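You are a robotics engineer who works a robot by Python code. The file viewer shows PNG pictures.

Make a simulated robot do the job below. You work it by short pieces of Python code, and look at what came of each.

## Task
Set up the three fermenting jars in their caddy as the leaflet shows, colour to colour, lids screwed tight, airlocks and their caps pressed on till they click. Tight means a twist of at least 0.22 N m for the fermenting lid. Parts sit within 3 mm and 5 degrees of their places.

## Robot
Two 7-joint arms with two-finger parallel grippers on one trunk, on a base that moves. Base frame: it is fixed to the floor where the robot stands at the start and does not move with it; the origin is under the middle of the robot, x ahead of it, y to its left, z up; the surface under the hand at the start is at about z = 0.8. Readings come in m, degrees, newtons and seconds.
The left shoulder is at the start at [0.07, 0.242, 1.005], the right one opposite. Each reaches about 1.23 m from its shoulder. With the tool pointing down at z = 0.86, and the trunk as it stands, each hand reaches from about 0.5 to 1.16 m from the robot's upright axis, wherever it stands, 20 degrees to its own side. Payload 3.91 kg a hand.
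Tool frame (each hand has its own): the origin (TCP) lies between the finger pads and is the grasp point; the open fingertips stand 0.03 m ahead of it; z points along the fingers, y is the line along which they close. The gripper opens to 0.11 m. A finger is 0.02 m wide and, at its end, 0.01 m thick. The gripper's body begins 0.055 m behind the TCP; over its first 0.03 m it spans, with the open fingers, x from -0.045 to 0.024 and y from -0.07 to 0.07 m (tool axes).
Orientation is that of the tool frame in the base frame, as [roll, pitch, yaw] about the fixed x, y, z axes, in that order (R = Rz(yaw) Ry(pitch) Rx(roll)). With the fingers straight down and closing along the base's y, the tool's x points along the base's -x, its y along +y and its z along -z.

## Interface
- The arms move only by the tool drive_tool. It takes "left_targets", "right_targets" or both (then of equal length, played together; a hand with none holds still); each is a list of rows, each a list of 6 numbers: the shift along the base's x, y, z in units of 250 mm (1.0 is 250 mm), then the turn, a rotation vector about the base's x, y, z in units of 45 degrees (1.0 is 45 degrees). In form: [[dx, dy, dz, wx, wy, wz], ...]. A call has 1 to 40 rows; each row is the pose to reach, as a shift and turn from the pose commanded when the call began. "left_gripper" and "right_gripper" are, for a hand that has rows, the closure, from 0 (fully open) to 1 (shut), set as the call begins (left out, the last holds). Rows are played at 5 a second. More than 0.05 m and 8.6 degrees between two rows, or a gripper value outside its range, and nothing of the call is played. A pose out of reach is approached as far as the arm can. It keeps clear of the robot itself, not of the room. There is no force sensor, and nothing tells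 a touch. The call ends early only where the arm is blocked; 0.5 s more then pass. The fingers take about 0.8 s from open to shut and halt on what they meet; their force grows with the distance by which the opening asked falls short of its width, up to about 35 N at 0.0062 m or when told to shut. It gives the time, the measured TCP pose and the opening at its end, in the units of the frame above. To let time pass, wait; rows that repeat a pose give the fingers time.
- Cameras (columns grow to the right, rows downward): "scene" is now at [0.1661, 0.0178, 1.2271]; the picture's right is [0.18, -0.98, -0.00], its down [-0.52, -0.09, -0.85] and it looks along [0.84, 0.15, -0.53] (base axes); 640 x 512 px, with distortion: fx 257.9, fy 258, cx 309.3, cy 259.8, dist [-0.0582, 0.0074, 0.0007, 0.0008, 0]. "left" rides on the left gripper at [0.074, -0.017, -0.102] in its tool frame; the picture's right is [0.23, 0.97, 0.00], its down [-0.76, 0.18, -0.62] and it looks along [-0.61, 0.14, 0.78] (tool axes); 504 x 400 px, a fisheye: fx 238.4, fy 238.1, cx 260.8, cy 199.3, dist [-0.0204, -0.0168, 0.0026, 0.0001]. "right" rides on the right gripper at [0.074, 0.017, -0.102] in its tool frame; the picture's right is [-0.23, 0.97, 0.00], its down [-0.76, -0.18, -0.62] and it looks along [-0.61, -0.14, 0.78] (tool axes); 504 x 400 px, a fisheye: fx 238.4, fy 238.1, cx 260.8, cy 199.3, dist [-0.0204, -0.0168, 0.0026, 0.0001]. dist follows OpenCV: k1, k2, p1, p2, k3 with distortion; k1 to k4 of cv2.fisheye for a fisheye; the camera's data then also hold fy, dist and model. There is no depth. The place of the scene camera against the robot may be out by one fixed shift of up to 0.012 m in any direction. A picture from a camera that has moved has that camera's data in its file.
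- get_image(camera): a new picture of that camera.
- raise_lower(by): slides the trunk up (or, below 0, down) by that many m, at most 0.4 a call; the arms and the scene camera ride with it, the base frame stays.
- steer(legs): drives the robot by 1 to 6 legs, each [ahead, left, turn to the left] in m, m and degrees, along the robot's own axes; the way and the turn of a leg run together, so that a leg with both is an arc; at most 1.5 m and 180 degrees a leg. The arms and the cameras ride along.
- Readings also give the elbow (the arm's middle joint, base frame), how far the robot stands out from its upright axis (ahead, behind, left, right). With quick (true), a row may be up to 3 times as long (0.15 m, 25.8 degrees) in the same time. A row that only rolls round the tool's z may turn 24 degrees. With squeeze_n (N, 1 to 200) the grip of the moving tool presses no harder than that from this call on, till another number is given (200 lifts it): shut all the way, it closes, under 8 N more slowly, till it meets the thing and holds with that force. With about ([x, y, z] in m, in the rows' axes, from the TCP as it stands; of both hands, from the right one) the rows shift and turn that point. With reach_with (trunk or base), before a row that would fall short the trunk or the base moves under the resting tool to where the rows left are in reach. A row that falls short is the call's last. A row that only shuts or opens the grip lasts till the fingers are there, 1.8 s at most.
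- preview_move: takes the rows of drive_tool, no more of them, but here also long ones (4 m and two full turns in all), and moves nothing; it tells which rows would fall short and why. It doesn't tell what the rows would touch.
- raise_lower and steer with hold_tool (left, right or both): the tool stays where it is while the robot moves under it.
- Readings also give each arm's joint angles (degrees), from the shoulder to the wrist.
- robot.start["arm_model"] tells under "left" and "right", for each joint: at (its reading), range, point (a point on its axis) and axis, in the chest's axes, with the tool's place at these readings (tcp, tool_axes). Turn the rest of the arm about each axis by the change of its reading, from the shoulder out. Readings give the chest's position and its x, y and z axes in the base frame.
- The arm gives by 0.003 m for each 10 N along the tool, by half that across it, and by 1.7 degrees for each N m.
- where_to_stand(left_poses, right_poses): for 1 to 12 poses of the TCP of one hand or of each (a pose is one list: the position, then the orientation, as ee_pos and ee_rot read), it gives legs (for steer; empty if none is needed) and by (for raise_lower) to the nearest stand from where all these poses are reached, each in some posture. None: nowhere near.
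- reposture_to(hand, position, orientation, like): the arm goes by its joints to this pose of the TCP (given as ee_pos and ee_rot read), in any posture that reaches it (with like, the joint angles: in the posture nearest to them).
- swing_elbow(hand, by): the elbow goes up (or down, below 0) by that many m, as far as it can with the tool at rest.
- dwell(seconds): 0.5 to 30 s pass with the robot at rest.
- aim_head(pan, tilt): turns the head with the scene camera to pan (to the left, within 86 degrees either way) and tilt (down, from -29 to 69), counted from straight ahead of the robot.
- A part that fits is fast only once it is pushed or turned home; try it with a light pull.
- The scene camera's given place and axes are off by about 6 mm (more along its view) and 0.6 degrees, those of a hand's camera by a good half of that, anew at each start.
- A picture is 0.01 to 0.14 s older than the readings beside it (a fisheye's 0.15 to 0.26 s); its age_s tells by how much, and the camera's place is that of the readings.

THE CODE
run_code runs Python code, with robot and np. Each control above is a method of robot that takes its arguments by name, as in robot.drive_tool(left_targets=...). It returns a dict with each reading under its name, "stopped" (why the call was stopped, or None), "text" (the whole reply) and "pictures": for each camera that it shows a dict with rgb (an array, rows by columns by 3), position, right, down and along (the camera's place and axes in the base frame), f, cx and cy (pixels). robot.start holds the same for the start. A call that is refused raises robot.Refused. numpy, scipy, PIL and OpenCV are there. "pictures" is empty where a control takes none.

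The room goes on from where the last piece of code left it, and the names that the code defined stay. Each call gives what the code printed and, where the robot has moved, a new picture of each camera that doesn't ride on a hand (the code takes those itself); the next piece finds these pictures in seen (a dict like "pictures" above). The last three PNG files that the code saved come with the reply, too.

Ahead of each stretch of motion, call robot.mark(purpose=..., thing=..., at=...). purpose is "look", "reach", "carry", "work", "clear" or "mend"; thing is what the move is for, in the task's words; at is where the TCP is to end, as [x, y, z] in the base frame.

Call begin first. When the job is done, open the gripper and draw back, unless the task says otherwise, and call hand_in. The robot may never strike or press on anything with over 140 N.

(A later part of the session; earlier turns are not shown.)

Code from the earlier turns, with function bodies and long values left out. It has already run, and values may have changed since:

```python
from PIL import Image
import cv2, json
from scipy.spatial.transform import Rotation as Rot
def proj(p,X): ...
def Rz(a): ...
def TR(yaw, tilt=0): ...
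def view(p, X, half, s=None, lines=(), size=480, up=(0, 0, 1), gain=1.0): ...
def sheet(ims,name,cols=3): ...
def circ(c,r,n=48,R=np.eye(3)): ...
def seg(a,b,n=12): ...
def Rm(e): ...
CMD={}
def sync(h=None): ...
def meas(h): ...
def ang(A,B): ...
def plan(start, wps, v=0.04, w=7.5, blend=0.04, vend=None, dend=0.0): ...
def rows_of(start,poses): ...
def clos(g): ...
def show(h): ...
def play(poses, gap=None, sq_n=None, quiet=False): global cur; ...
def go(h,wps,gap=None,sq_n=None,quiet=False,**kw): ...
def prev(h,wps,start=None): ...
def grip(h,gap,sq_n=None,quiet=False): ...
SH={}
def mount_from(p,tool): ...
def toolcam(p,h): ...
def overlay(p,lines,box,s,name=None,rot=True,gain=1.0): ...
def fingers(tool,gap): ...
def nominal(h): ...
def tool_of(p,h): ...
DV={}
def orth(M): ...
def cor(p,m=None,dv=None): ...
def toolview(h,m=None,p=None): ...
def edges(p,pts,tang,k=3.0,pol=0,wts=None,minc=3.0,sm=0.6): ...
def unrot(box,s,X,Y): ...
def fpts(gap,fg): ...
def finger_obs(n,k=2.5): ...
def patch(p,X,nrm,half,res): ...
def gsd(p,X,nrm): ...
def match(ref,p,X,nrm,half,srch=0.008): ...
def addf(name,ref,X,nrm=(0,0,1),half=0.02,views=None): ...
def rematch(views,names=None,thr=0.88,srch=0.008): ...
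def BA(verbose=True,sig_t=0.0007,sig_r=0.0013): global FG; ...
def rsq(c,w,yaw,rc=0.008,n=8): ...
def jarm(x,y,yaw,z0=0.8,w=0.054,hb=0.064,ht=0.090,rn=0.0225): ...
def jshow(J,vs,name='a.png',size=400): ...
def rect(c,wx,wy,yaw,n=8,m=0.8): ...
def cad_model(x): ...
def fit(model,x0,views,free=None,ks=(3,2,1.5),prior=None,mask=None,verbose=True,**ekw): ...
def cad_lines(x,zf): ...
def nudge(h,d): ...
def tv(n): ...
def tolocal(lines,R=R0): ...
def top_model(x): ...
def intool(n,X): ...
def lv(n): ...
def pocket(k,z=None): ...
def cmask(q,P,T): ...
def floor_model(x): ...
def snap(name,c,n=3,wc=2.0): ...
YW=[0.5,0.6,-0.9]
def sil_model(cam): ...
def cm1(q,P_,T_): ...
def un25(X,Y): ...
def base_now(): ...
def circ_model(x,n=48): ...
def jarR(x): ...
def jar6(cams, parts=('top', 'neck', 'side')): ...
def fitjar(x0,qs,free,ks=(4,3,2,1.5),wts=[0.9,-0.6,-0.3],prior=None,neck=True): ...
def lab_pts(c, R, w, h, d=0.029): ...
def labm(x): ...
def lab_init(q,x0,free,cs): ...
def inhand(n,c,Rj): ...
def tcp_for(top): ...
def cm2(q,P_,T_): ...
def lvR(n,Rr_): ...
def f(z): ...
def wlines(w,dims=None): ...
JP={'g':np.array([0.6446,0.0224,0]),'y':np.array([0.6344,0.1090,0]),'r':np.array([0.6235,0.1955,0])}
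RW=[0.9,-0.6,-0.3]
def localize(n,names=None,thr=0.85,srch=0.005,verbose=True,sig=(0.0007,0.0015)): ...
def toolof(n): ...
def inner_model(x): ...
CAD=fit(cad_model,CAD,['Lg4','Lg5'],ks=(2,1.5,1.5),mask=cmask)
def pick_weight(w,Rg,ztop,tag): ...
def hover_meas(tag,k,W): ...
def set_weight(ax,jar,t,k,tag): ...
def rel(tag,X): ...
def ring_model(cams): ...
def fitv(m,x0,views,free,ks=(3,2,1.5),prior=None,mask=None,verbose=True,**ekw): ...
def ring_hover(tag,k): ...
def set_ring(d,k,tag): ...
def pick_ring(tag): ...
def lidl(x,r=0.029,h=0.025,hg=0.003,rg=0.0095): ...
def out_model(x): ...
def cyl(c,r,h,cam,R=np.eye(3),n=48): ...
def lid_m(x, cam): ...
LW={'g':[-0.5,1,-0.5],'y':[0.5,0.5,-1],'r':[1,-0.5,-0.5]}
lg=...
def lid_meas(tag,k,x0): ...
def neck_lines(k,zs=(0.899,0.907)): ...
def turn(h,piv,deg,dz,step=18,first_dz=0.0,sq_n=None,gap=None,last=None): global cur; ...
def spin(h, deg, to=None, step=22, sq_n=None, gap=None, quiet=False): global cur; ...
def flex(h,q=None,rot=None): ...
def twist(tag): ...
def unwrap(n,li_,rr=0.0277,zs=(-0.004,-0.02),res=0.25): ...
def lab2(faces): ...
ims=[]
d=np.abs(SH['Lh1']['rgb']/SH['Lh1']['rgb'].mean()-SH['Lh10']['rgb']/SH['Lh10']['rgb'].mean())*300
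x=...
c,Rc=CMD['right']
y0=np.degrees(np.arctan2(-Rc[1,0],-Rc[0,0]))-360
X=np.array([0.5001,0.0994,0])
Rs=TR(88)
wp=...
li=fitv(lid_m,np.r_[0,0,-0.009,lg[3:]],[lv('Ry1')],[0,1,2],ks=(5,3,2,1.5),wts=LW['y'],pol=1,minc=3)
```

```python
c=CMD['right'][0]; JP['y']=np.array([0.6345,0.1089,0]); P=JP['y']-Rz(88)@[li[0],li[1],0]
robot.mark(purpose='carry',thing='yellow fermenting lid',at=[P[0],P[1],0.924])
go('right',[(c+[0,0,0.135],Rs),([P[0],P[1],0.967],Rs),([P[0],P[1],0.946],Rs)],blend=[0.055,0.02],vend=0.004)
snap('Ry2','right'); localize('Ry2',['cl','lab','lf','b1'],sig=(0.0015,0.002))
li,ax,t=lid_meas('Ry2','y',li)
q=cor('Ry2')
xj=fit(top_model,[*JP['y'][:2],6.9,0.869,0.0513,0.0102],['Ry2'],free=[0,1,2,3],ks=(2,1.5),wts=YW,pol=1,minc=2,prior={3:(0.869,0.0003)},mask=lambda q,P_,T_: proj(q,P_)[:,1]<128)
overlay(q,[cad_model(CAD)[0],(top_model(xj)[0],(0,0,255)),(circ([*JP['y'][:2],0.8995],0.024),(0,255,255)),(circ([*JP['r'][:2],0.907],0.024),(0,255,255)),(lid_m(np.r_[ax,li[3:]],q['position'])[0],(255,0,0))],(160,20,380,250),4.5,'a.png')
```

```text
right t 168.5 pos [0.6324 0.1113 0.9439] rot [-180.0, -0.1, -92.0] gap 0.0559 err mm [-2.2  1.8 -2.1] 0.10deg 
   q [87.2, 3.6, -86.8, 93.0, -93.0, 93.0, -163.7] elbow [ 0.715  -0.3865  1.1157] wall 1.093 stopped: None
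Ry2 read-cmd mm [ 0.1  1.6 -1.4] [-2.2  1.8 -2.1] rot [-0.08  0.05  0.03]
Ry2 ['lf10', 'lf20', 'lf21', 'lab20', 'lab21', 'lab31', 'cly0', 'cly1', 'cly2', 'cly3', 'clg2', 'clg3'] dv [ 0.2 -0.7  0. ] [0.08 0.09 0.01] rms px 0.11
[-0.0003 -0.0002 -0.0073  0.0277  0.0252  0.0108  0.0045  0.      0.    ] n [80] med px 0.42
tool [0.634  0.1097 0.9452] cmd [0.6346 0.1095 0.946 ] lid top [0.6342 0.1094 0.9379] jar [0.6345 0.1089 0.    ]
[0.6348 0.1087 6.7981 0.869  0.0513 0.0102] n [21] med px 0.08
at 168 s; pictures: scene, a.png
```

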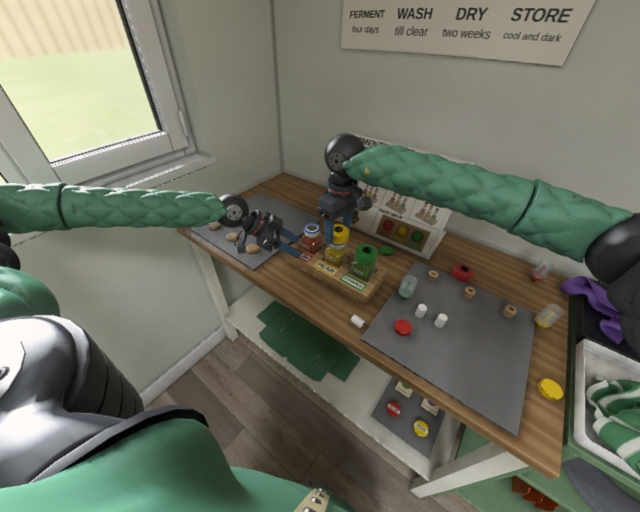

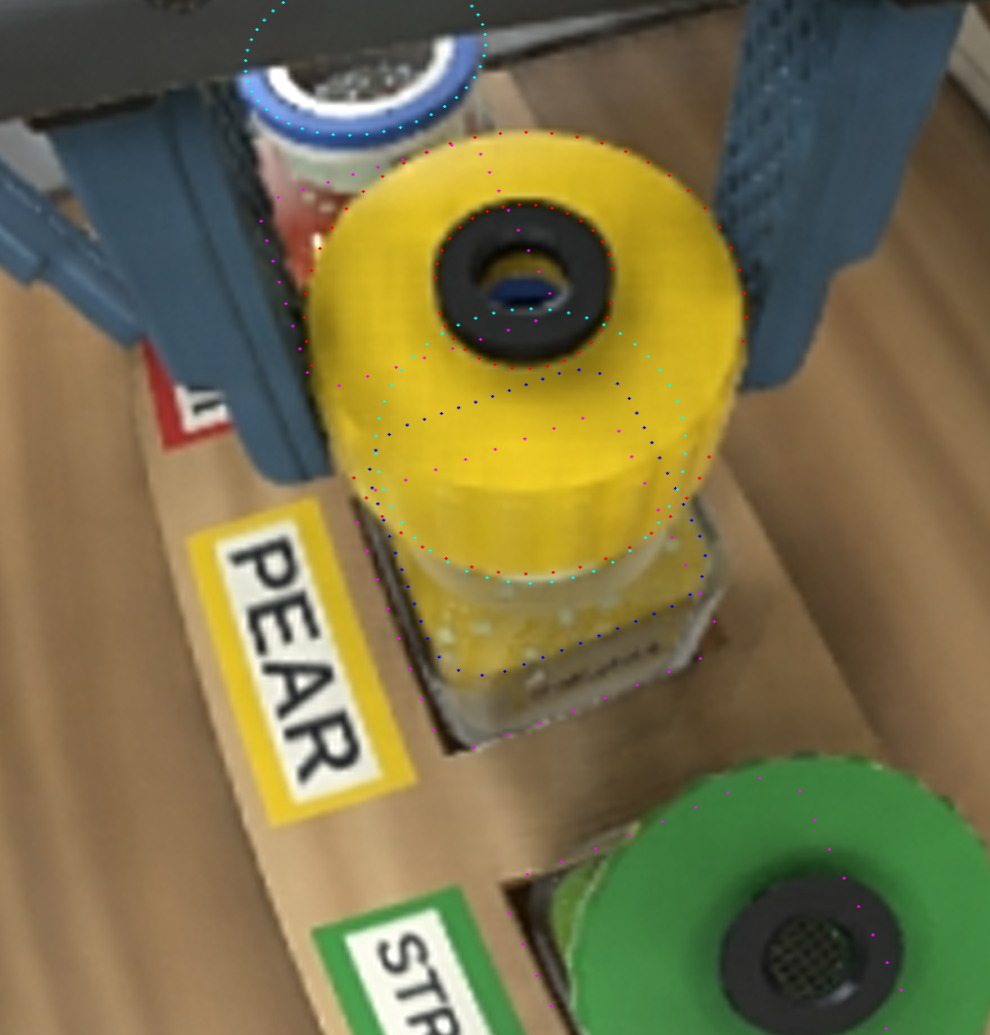

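```python
def set_lid(d,k,tag):
    global li
    c,Rc=CMD['right']; d=np.array(d)
    go('right',[(c+[d[0],d[1],-0.004],Rc),(c+d,Rc)],blend=0.003,v=0.006,vend=0.004)
    snap(tag,'right'); localize(tag,['cl','lab','lf','b1'],sig=(0.0015,0.002),verbose=False)
    li,ax,t=lid_meas(tag,k,li); return ax
def pv_spin(deg,dz):
    fs=np.linspace(0,1,16)[1:]; t=robot.preview_move(right_targets=[[0,0,dz*f/0.25,0,0,-deg*f/45] for f in fs])['text']; print(t); return t.startswith('every')
ax=set_lid([0.0005,-0.0006,-0.0232],'y','Ry3')
assert 0.9135<ax[2]<0.9178
assert pv_spin(328,-0.004)
robot.mark(purpose='work',thing='yellow fermenting lid',at=list(CMD['right'][0]-[0,0,0.007]))
spin('right',328,to=CMD['right'][0]-[0,0,0.004],step=19,sq_n=20)
twist('Ry4'); localize('Ry4',['cl','lab','lf','b1'],sig=(0.0015,0.03),verbose=False); li,ax,t=lid_meas('Ry4','y',li)
snap('Lh12','left'); DV['Lh12']=DV['Lh10']
sheet([overlay(cor(n),[],(160,60,360,250),3.6) for n in ('Ry3','Ry4')],'a.png',2)
overlay(cor('Lh12'),[],(110,140,310,280),5,'b.png')
```

```text
right t 169.5 pos [0.6355 0.1103 0.9252] rot [179.9, -0.1, -91.9] gap 0.0559 err mm [0.4 1.4 2.4] 0.17deg 
   q [86.2, 3.8, -87.7, 92.9, -93.9, 92.0, -163.9] elbow [ 0.715  -0.3926  1.1038] wall 1.099 stopped: None
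Ry3 read-cmd mm [ 1.1 -0.5  1.9] [0.4 1.4 2.4] rot [-0.08  0.09  0.09]
[-0.0003 -0.0001 -0.0072  0.0277  0.0252  0.0108  0.0045  0.      0.    ] n [79] med px 0.41
tool [0.635  0.1088 0.9245] cmd [0.6351 0.1089 0.9228] lid top [0.6351 0.1084 0.9173] jar [0.6345 0.1089 0.    ]
every row is in reach
right t 173.7 pos [0.6346 0.1096 0.9214] rot [-180.0, 0.2, -59.8] gap 0.0559 err mm [-0.5  0.7  2.6] 0.28deg 
   q [78.6, 3.0, -80.0, 93.0, -101.4, 99.4, 163.0] elbow [ 0.7043 -0.3894  1.0422] wall 1.094 stopped: None
Ry4 read-cmd mm [-0.8 -0.2  2. ] [-0.5  0.7  2.6] rot [0.19 0.14 0.14]
behind cmd deg [0.09 0.2 ] flex [-0.08  0.04] gap 0.0559
[-0.0006 -0.0002 -0.0071  0.0277  0.0252  0.0108  0.0045  0.      0.    ] n [80] med px 0.44
tool [0.6344 0.1091 0.9198] cmd [0.6351 0.1089 0.9188] lid top [0.6349 0.1087 0.9127] jar [0.6345 0.1089 0.    ]
Lh12 read-cmd mm [0.6 1.6 4. ] [0.1 1.5 4.2] rot [-0.32 -0.38  0.1 ]
at 174 s; pictures: scene, a.png, b.png
```

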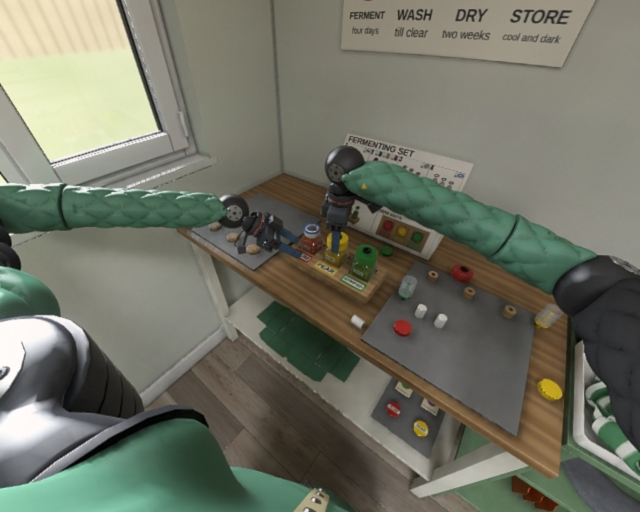

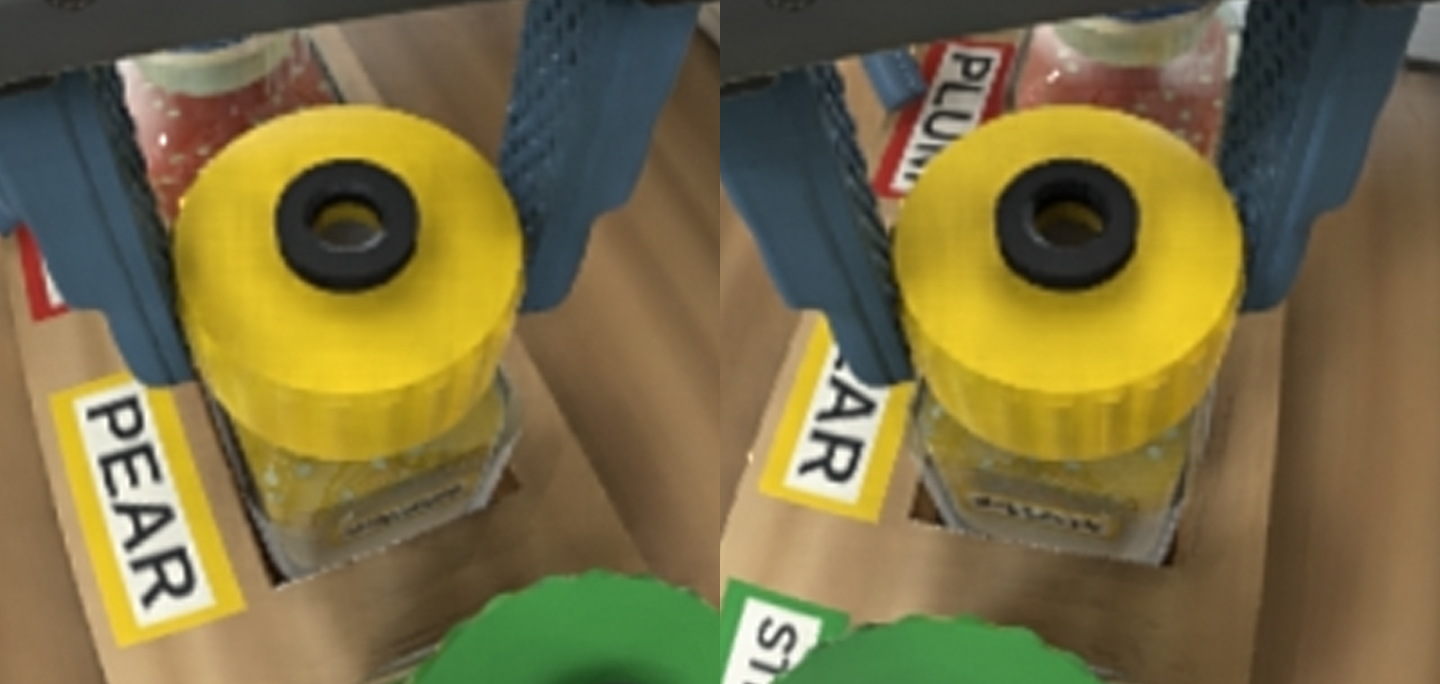

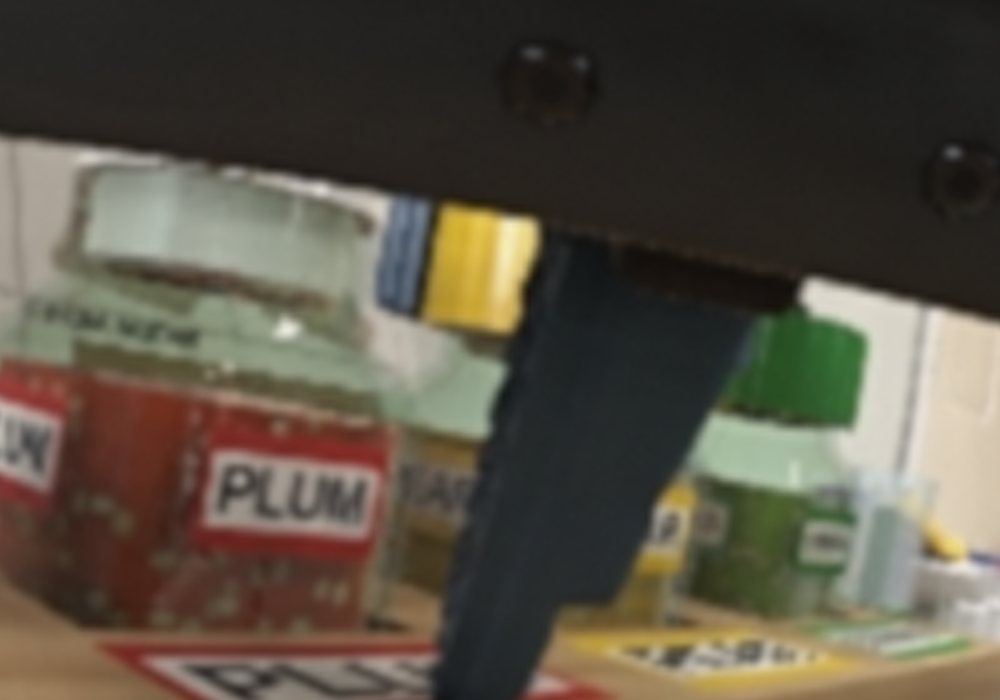

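```python
grip('right',0.065,quiet=True)
spin('right',-295,to=CMD['right'][0]+[0,0,0.0012],quiet=True)
grip('right',0.0,sq_n=18,quiet=True)
spin('right',240,to=CMD['right'][0]-[0,0,0.0032],step=16)
twist('Ry5'); snap('Lh13','left'); DV['Lh13']=DV['Lh10']
spin('right',20,step=4,sq_n=30,gap=0.0)
twist('Ry6'); snap('Lh14','left'); DV['Lh14']=DV['Lh10']
li=fitv(lid_m,li,[lv('Ry6')],[0,1,2],ks=(3,2,1.5),wts=LW['y'],pol=1,minc=3)
a=np.vstack([cv2.resize(unwrap(n,li),None,fx=3,fy=2.5) for n in ('Ry5','Ry6')]); Image.fromarray(a).save('a.png')
sheet([view(cor(n),[*JP['y'][:2],0.878],0.05,size=480) for n in ('Lh12','Lh13','Lh14')],'b.png',3)
```

```text
right t 181.9 pos [0.6347 0.1083 0.9178] rot [179.9, 0.2, -4.5] gap 0.0566 err mm [-0.4 -0.6  1. ] 0.55deg 
   q [81.4, 3.6, -83.4, 93.0, -98.5, 96.2, 108.1] elbow [ 0.7097 -0.3861  1.0608] wall 1.092 stopped: None
Ry5 read-cmd mm [ 2.  -1.9 -1.6] [-0.4 -0.6  1. ] rot [-0.12  0.19  0.44]
behind cmd deg [0.38 0.5 ] flex [-0.1   0.02] gap 0.0566
Lh13 read-cmd mm [0.8 1.4 4. ] [0.3 1.4 4.2] rot [-0.32 -0.37  0.09]
right t 183.3 pos [0.6343 0.1076 0.9164] rot [179.7, -0.1, -23.8] gap 0.0558 err mm [-0.8 -1.3 -0.4] 1.24deg 
   q [80.7, 3.5, -82.7, 93.1, -99.3, 97.0, 127.5] elbow [ 0.709  -0.3931  1.0573] wall 1.099 stopped: None
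Ry6 read-cmd mm [ 0.1 -1.  -0.7] [-0.8 -1.3 -0.4] rot [-0.22  0.06  1.17]
behind cmd deg [1.13 1.2 ] flex [0.05 0.12] gap 0.0558
Lh14 read-cmd mm [0.6 1.5 4. ] [0.1 1.4 4.2] rot [-0.32 -0.38  0.1 ]
[ 0.0005 -0.0002 -0.0045  0.0277  0.0252  0.0108  0.0045  0.      0.    ] n [80] med px 0.39
at 183 s; pictures: scene, a.png, b.png
```

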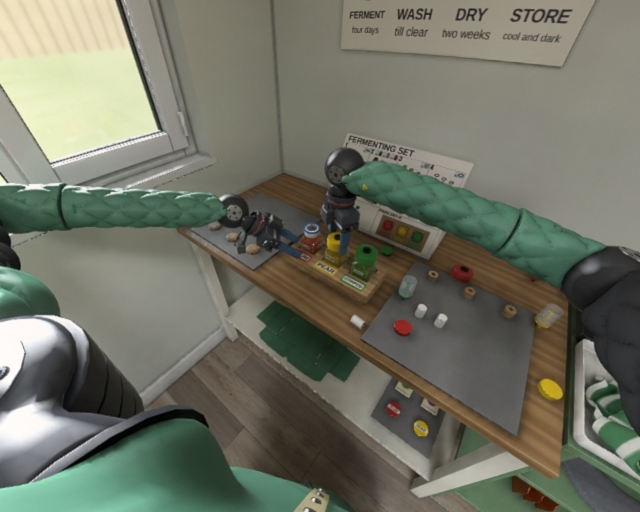

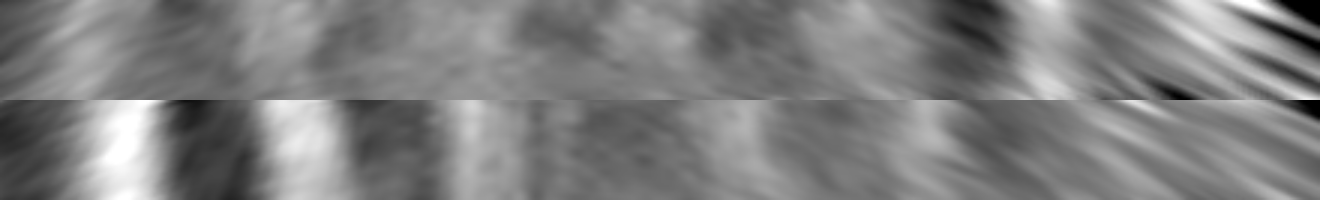

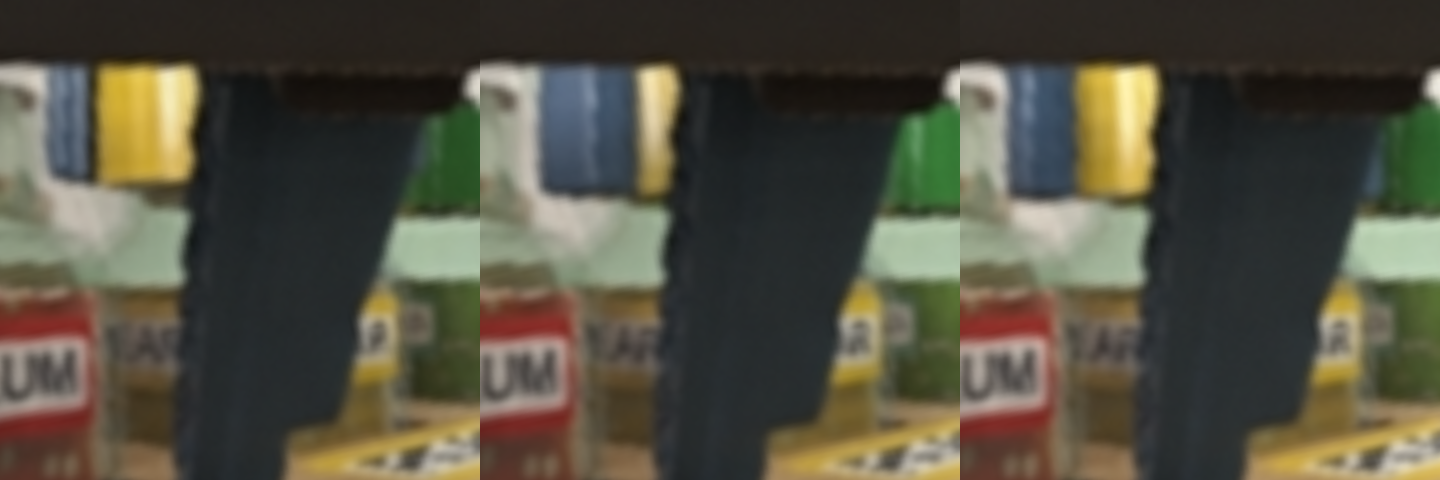

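```python
spin('right',-6.3,step=2.2)
robot.mark(purpose='clear',thing='yellow fermenting lid',at=list(CMD['right'][0]+[0,0,0.04]))
grip('right',0.066,quiet=True)
snap('Ry7','right'); snap('Lh15','left'); DV['Lh15']=DV['Lh10']
for n,y0 in (('Lh1',7),('Lh14',2),('Lh15',6)):
    fit(lab2([0,-90]),[*JP['y'][:2],y0,0.8585],[n],free=[0,1,2,3],ks=(1.5,1),wts=[0,0,1],minc=3,sm=0.4,prior={0:(JP['y'][0],0.001),1:(JP['y'][1],0.001)},mask=lambda q,P_,T_:(proj(q,P_)[:,0]>216)|(proj(q,P_)[:,0]<178))
lr=fitv(lid_m,np.r_[0.8685,-0.1757,0.8265,0.0277,0.0245,0.0108,0.005,-0.02,0.15],['R0','R2','S0','S2','L0','L2'],[0,1,2,7,8],ks=(3,2,1.5),wts=LW['r'],pol=1,minc=2)
print(np.degrees(lr[7:]))
sheet([view(cor(v),lr[:3]-[0,0,0.01],0.045,lines=[lid_m(lr,cor(v)['position'])[0]],size=360,gain=1.1) for v in ('R0','R2','S0','Lg4')],'b.png',4)
```

```text
right t 184.2 pos [0.6345 0.1083 0.9171] rot [179.9, -0.1, -18.8] gap 0.0559 err mm [-0.6 -0.6  0.3] 0.17deg 
   q [80.9, 3.5, -82.9, 93.0, -99.1, 96.7, 122.4] elbow [ 0.7126 -0.3924  1.0588] wall 1.098 stopped: None
Ry7 read-cmd mm [-0.4 -1.1 -0.7] [-0.3 -0.6 -0.6] rot [-0.13 -0.02 -0.09]
Lh15 read-cmd mm [0.7 1.5 3.9] [0.2 1.5 4.2] rot [-0.33 -0.38  0.1 ]
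[ 0.6318  0.1124 13.0093  0.8576] n [44] med px 0.12
[0.6312 0.1123 6.6048 0.8584] n [46] med px 0.12
[0.6338 0.1107 8.9137 0.8581] n [46] med px 0.11
[ 0.869  -0.1766  0.8278  0.0277  0.0245  0.0108  0.005  -0.0263  0.2121] n [80, 80, 74, 77, 80, 80] med px 0.29
[-1.5086 12.1547]
at 185 s; pictures: scene, b.png
```

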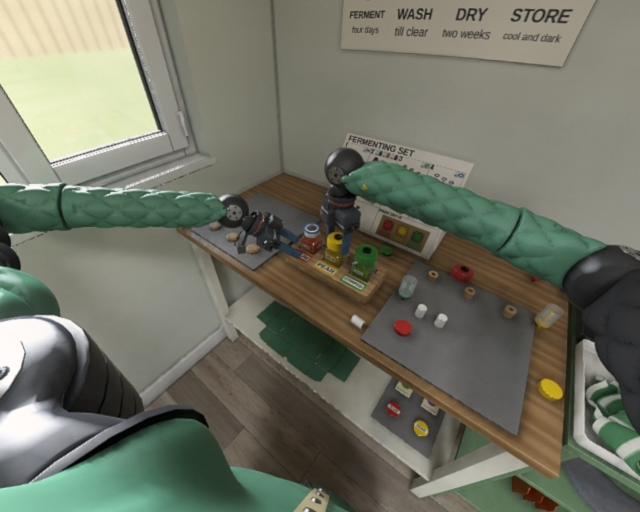

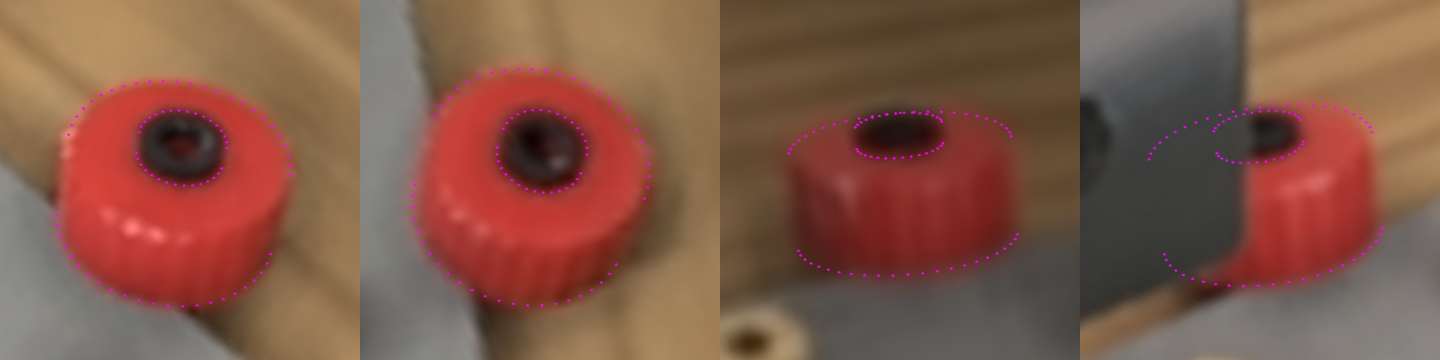

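```python
def yaw_of(R,near): 
    y=np.degrees(np.arctan2(R[1,1],R[0,1]))-90; return y+360*np.round((near-y)/360)
def prev(h,wps):
    # preview along the real path, thinned to at most 40 rows with continuous turns
    poses=plan(CMD[h],wps,v=0.05,w=20)[-400:]; idx=np.unique(np.linspace(0,len(poses)-1,min(40,len(poses))).astype(int)); rows=rows_of(CMD[h],[poses[i] for i in idx]); last=np.zeros(3)
    for r in rows:
        v=np.array(r[3:])*45; n=np.linalg.norm(v)
        if n>1e-6:
            alt=v*(n-360)/n
            if np.linalg.norm(alt-last)<np.linalg.norm(v-last): v=alt
        last=v; r[3:]=[float(a) for a in v/45]
    t=robot.preview_move(**{h+'_targets':rows})['text']; print(t); return t.startswith('every')
c,Rc=CMD['right']; y0=yaw_of(Rc,-200)
Rl=Rot.from_rotvec([-0.023,0.19,0]).as_matrix(); Rg=Rl@TR(7); G=lr[:3]+Rl[:,2]*0.008
robot.mark(purpose='reach',thing='red fermenting lid',at=list(G))
wp=[(c+[0,0,0.055],TR(y0+15)),([0.76,-0.06,0.975],TR(y0+120)),(G+Rl[:,2]*0.11+[-0.01,0,0],Rl@TR(0)),(G+Rl[:,2]*0.05,Rg)]
assert prev('right',wp)
go('right',wp,blend=[0.02,0.06,0.04],w=8.3,vend=0.006)
snap('Rr1','right')
lr2=fitv(lid_m,lr,['Rr1'],[0,1,2,7,8],ks=(4,3,2,1.5),wts=LW['r'],pol=1,minc=2); print(np.degrees(lr2[7:]))
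overlay(cor('Rr1'),[lid_m(lr2,cor('Rr1')['position'])[0]],(100,30,440,290),3.5,'a.png')
```

```text
every row is in reach
right t 190.8 pos [ 0.8773 -0.1762  0.8851] rot [180.0, -10.8, -172.8] gap 0.0661 err mm [-2.6 -0.9  0.3] 0.26deg 
   q [79.6, 30.1, -81.3, 87.9, -89.5, 97.3, -114.3] elbow [ 0.7181 -0.6384  1.0599] wall 1.343 stopped: None
Rr1 read-cmd mm [-1.  -1.   0.1] [-2.6 -0.9  0.3] rot [-0.04 -0.06  0.16]
[ 0.8701 -0.1767  0.8279  0.0277  0.0245  0.0108  0.005  -0.0256  0.2165] n [80] med px 0.10
[-1.4664 12.4062]
at 191 s; pictures: scene, a.png
```

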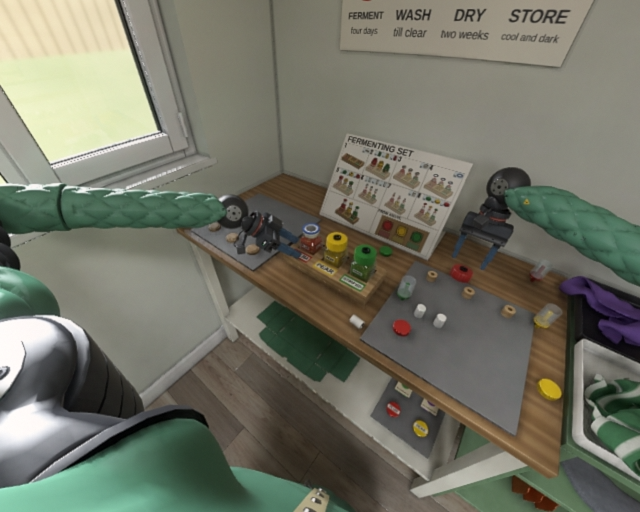

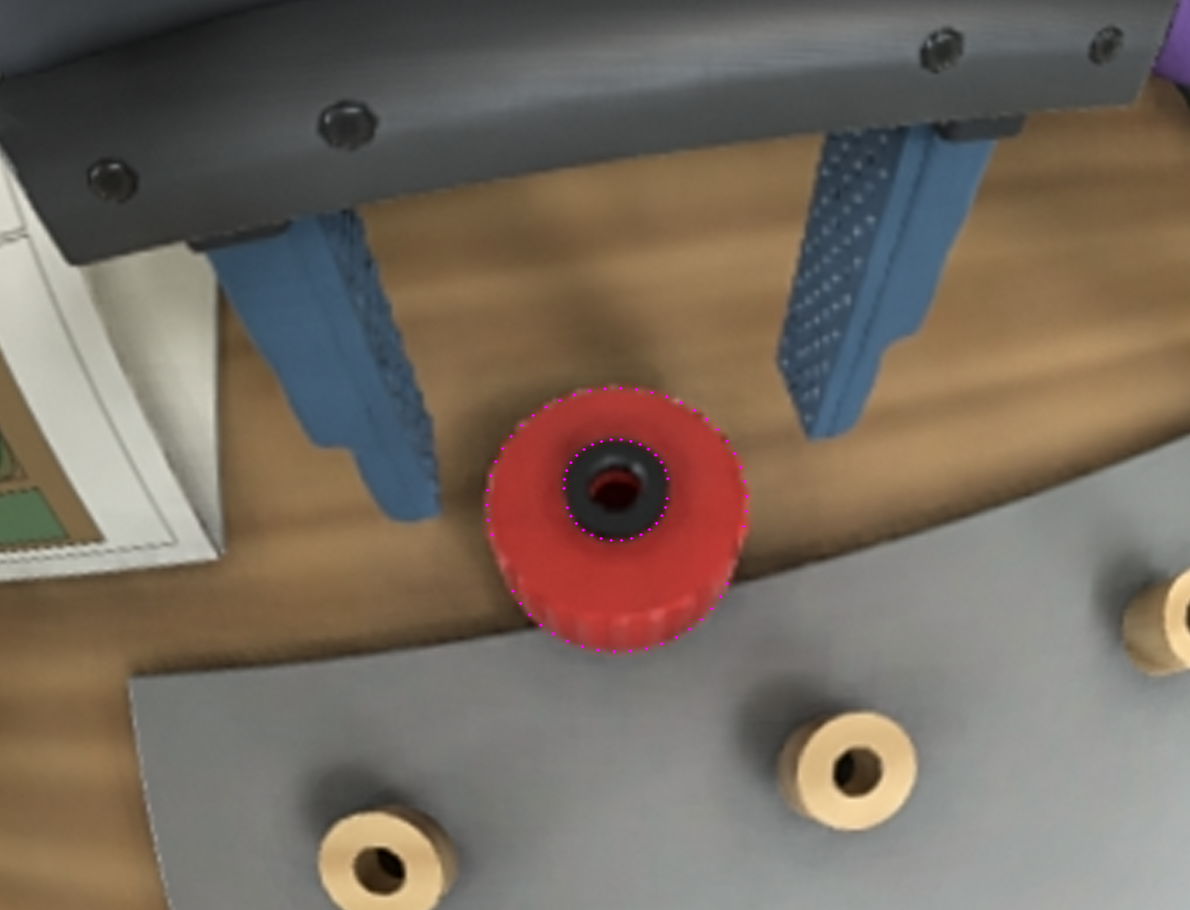

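```python
LD=[0.0277,0.0245,0.0108,0.005,0,0]
b1=fitv(lid_m,np.r_[lg[:3],LD],['Rg1'],[0,1,2,7,8],ks=(2,1.5),wts=LW['g'],pol=1,minc=2); print(np.degrees(b1[7:]))
b2=fitv(lid_m,np.r_[-0.0006,0,-0.0071,LD],[lv('Ry1')],[0,1,2,7,8],ks=(2,1.5),wts=LW['y'],pol=1,minc=2); print(np.degrees(b2[7:]))
bias=Rz(-50)@np.r_[b1[7:],0]; bias=(bias+np.r_[b2[7:],0])/2; print('bias',np.degrees(bias))
assert abs(bias[1])<0.04
rv=np.r_[lr2[7:],0]-Rz(7)@bias; Rl=Rot.from_rotvec(rv).as_matrix(); Rg=Rl@TR(7); G=rel('Rr1',lr2[:3])+Rl[:,2]*0.008
go('right',[(G+Rl[:,2]*0.03,Rg),(G,Rg)],blend=0.01,v=0.02,vend=0.006,quiet=True)
grip('right',0.0,sq_n=25)
c=CMD['right'][0]; Rs=TR(86); JP['r']=np.array([0.6222,0.1955,0])
snap('Rr2','right')
li=fitv(lid_m,np.r_[0,0,-0.008,LD],[lv('Rr2')],[0,1,2,7,8],ks=(4,3,2,1.5),wts=LW['r'],pol=1,minc=2); print(np.degrees(li[7:]))
P=JP['r']-Rz(86)@[li[0],li[1],0]
wp=[(c+Rl[:,2]*0.03,Rg),([0.83,-0.13,0.972],TR(20)),([P[0],P[1],0.972],Rs),([P[0],P[1],0.946],Rs)]
assert prev('right',wp)
robot.mark(purpose='carry',thing='red fermenting lid',at=[P[0],P[1],0.924])
go('right',wp,blend=[0.02,0.06,0.022],vend=0.004)
snap('Rr3','right'); localize('Rr3',['cl','lab','lf','b1'],sig=(0.0015,0.002))
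li=fitv(lid_m,li,[lv('Rr3')],[0,1,2,7,8],ks=(3,2,1.5),wts=LW['r'],pol=1,minc=2); print(np.degrees(li[7:]))
li,ax,t=lid_meas('Rr3','r',li); q=cor('Rr3')
xj=fit(top_model,[*JP['r'][:2],6.9,0.869,0.0513,0.0102],['Rr3'],free=[0,1,2,3],ks=(2,1.5),wts=RW,pol=1,minc=2,prior={3:(0.869,0.0003)},mask=lambda q,P_,T_: proj(q,P_)[:,1]<128)
overlay(q,[cad_model(CAD)[0],(top_model(xj)[0],(0,0,255)),(circ([*JP['r'][:2],0.8995],0.024),(0,255,255)),(lid_m(np.r_[ax,LD],q['position'])[0],(255,255,0))],(160,20,380,250),4.5,'a.png')
```

```text
[ 0.6142 -0.2999  0.831   0.0277  0.0245  0.0108  0.005  -0.0182  0.0307] n [80] med px 0.10
[-1.0415  1.7615]
[-0.0006 -0.     -0.0065  0.0277  0.0245  0.0108  0.005   0.0039  0.0335] n [80] med px 0.11
[0.2221 1.9208]
bias [0.451  1.9255 0.    ]
right t 193.5 pos [ 0.8726 -0.1755  0.8359] rot [-179.6, -10.4, -173.0] gap 0.0555 err mm [0.1 0.5 0.2] 0.17deg 
   q [76.9, 30.1, -82.9, 88.2, -92.3, 94.5, -114.2] elbow [ 0.716  -0.6394  1.0351] wall 1.344 stopped: None
Rr2 read-cmd mm [-1.2 -0.7 -0.7] [0.1 0.5 0.2] rot [ 0.01 -0.13  0.08]
[-0.0005  0.0002 -0.0056  0.0277  0.0245  0.0108  0.005  -0.0211  0.0298] n [80] med px 0.18
[-1.2079  1.7058]
every row is in reach
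right t 197.4 pos [0.622  0.1969 0.9439] rot [179.9, 0.0, -94.1] gap 0.0555 err mm [-0.4  0.9 -2.1] 0.14deg 
   q [86.0, -5.6, -85.4, 81.7, -95.0, 93.9, -163.9] elbow [ 0.6846 -0.3093  1.1045] wall 1.012 stopped: None
Rr3 read-cmd mm [ 0.2 -0.5 -2.9] [-0.4  0.9 -2.1] rot [ 0.06  0.13 -0.08]
Rr3 ['lf10', 'lf11', 'lf20', 'lab21', 'clr0', 'clr3', 'cly2', 'cly3'] dv [ 0.9 -0.1 -1.6] [ 0.06  0.08 -0.03] rms px 0.22
[-0.0004  0.0002 -0.0058  0.0277  0.0245  0.0108  0.005  -0.0079  0.0287] n [80] med px 0.20
[-0.4555  1.6421]
[-0.0004  0.0002 -0.0057  0.0277  0.0245  0.0108  0.005  -0.0079  0.0287] n [80] med px 0.20
tool [0.6232 0.196  0.9432] cmd [0.6224 0.196  0.946 ] lid top [0.6229 0.1957 0.9375] jar [0.6222 0.1955 0.    ]
[0.6225 0.1956 6.2522 0.869  0.0513 0.0102] n [22] med px 0.10
at 197 s; pictures: scene, a.png
```

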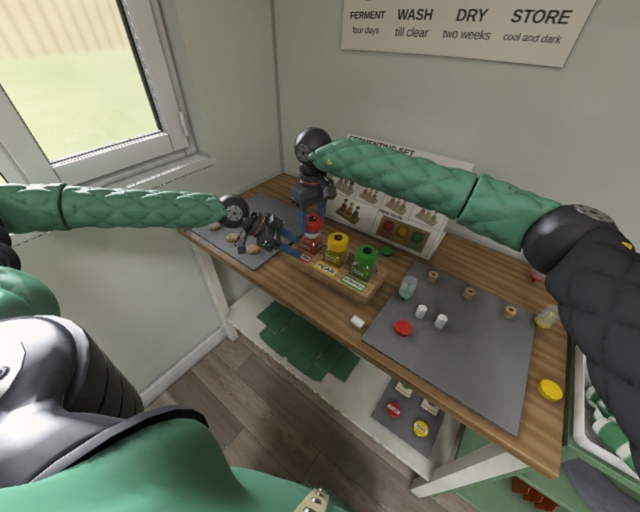

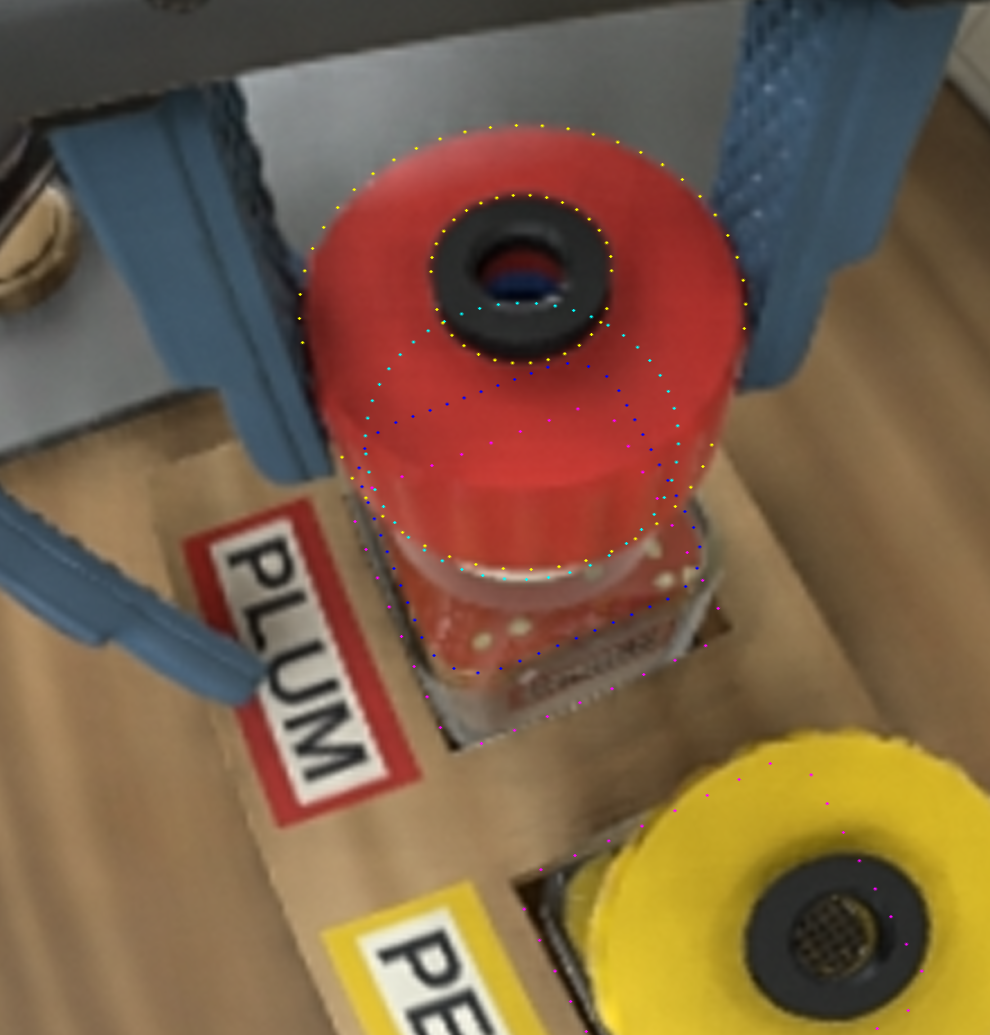

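```python
ax=set_lid([-0.0005,-0.0002,-0.0222],'r','Rr4')
assert 0.9135<ax[2]<0.9188
assert pv_spin(326,-0.004)
robot.mark(purpose='work',thing='red fermenting lid',at=list(CMD['right'][0]-[0,0,0.007]))
spin('right',326,to=CMD['right'][0]-[0,0,0.0038],step=19,sq_n=20)
twist('Rr5'); localize('Rr5',['cl','lab','lf','b1'],sig=(0.0015,0.03),verbose=False); li,ax2,t=lid_meas('Rr5','r',li)
snap('Lh16','left'); DV['Lh16']=DV['Lh10']
assert ax[2]-ax2[2]>0.0025
grip('right',0.065,quiet=True)
spin('right',-290,to=CMD['right'][0]+[0,0,0.0015],quiet=True)
grip('right',0.0,sq_n=18,quiet=True)
spin('right',240,to=CMD['right'][0]-[0,0,0.003],step=16)
twist('Rr6'); snap('Lh17','left'); DV['Lh17']=DV['Lh10']
spin('right',20,step=4,sq_n=30,gap=0.0)
twist('Rr7'); snap('Lh18','left'); DV['Lh18']=DV['Lh10']
sheet([view(cor(n),[*JP['r'][:2],0.872],0.045,size=480) for n in ('Lh16','Lh17','Lh18')],'b.png',3)
for n,y0 in (('Lh15',6.5),('Lh17',3),('Lh18',2)):
    fit(lab2([0]),[*JP['r'][:2],y0,0.8585],[n],free=[0,1,2,3],ks=(3,2,1.5,1),wts=[0,0,1],minc=3,sm=0.4,prior={0:(JP['r'][0],0.0005),1:(JP['r'][1],0.0005)})
```

```text
right t 198.5 pos [0.6224 0.1956 0.9257] rot [179.8, 0.0, -94.2] gap 0.0555 err mm [ 0.5 -0.2  1.9] 0.28deg 
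   q [85.0, -5.6, -86.4, 81.6, -95.7, 92.8, -163.9] elbow [ 0.6841 -0.3038  1.0957] wall 1.007 stopped: None
Rr4 read-cmd mm [ 0.9 -0.7  1.1] [ 0.5 -0.2  1.9] rot [ 0.02  0.22 -0.12]
[-0.0005  0.0002 -0.0056  0.0277  0.0245  0.0108  0.005  -0.0079  0.0287] n [80] med px 0.19
tool [0.6223 0.1958 0.9266] cmd [0.6219 0.1958 0.9238] lid top [0.6221 0.1953 0.921 ] jar [0.6222 0.1955 0.    ]
Traceback (most recent call last):
  File "code94", line 3, in <module>
    assert 0.9135<ax[2]<0.9188
           ^^^^^^^^^^^^^^^^^^^
AssertionError
at 198 s; pictures: scene
```

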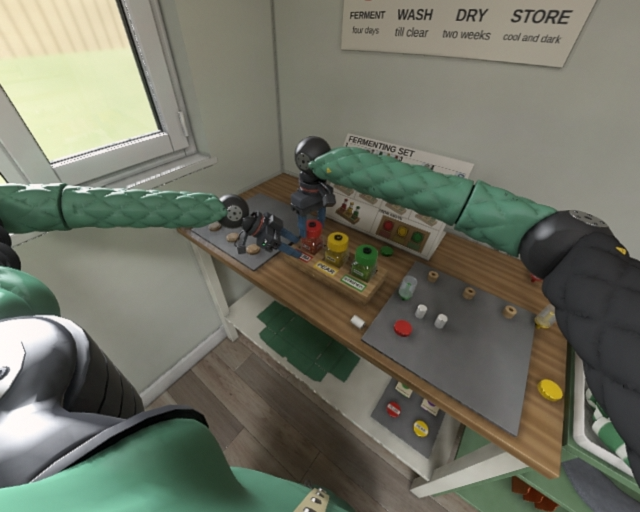

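```python
snap('Lh16','left'); DV['Lh16']=DV['Lh10']
def arc(k,z,r=0.0277): return circ([*JP[k][:2],z],r,60)
ims=[view(cor('Lh16'),[*JP['r'][:2],0.885],0.04,size=480,lines=[(arc('r',0.892),(0,255,255))]),view(cor('Lh15'),[*JP['r'][:2],0.885],0.04,size=480,lines=[(arc('r',0.892),(0,255,255))]),view(cor('Lh3'),[*JP['g'][:2],0.885],0.04,size=480,lines=[(arc('g',0.892),(0,255,255))])]
sheet(ims,'a.png',3)
sheet([overlay(cor(n),[],(160,60,360,250),3.6) for n in ('Ry3','Rr4')],'b.png',2)
print(fitv(lid_m,li,[lv('Ry3')],[0,1,2,7,8],ks=(3,2,1.5),wts=LW['y'],pol=1,minc=2),fitv(lid_m,li,[lv('Rr4')],[0,1,2,7,8],ks=(3,2,1.5),wts=LW['r'],pol=1,minc=2))
```

```text
Lh16 read-cmd mm [0.6 1.6 4. ] [0.1 1.6 4.2] rot [-0.38 -0.46  0.14]
[-0.0005 -0.     -0.0065  0.0277  0.0245  0.0108  0.005   0.0056  0.0256] n [80] med px 0.11
[-0.0005  0.0002 -0.0056  0.0277  0.0245  0.0108  0.005  -0.0055  0.0294] n [80] med px 0.19
[-0.0005 -0.     -0.0065  0.0277  0.0245  0.0108  0.005   0.0056  0.0256] [-0.0005  0.0002 -0.0056  0.0277  0.0245  0.0108  0.005  -0.0055  0.0294]
at 198 s; pictures: a.png, b.png
```

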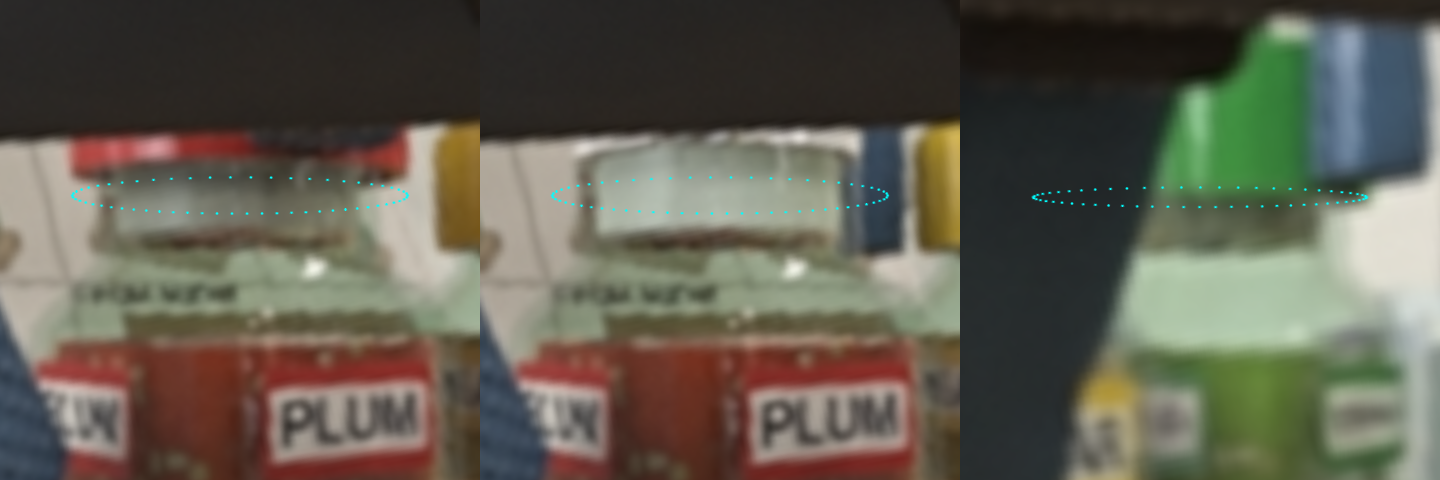

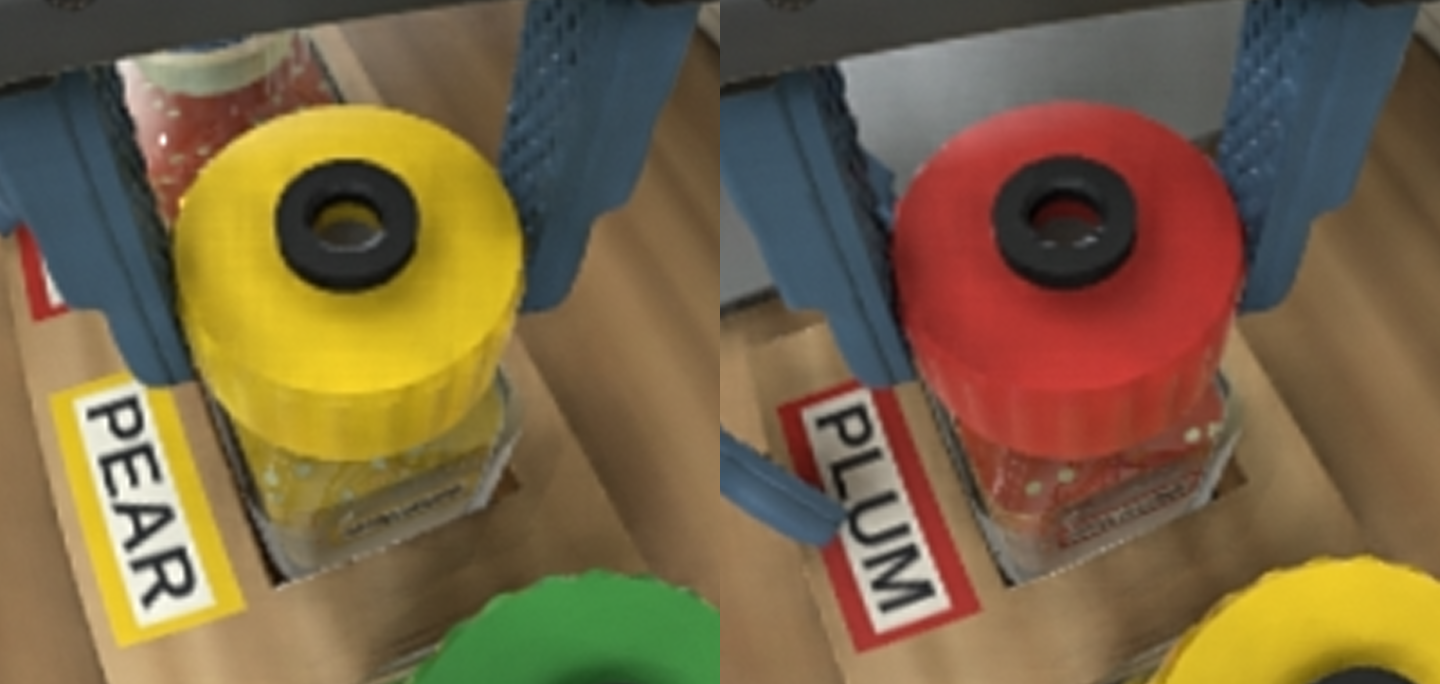

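```python
assert pv_spin(326,-0.004)
robot.mark(purpose='work',thing='red fermenting lid',at=list(CMD['right'][0]-[0,0,0.007]))
spin('right',326,to=CMD['right'][0]-[0,0,0.0042],step=19,sq_n=20)
twist('Rr5'); localize('Rr5',['cl','lab','lf','b1'],sig=(0.0015,0.03),verbose=False); li,ax2,t=lid_meas('Rr5','r',li)
snap('Lh17','left'); DV['Lh17']=DV['Lh10']
sheet([view(cor(n),[*JP['r'][:2],0.885],0.04,size=480,lines=[(arc('r',0.892),(0,255,255))]) for n in ('Lh16','Lh17')],'a.png',2)
```

```text
every row is in reach
right t 202.5 pos [0.6225 0.197  0.9207] rot [179.9, 0.0, -59.9] gap 0.0553 err mm [0.6 1.2 1.1] 0.14deg 
   q [76.2, -6.9, -76.8, 81.5, -106.4, 102.0, 160.1] elbow [ 0.6686 -0.3009  1.0204] wall 1.002 stopped: None
Rr5 read-cmd mm [0.6 0.4 0.6] [0.6 1.2 1.1] rot [-0.1   0.07  0.12]
behind cmd deg [0.14 0.1 ] flex [0.06 0.02] gap 0.0553
[-0.0005  0.     -0.0053  0.0277  0.0245  0.0108  0.005  -0.0079  0.0287] n [80] med px 0.11
tool [0.6226 0.1968 0.919 ] cmd [0.6219 0.1958 0.9196] lid top [0.6228 0.1962 0.9137] jar [0.6222 0.1955 0.    ]
Lh17 read-cmd mm [0.6 1.7 4. ] [0.1 1.7 4.2] rot [-0.39 -0.46  0.14]
at 202 s; pictures: scene, a.png
```

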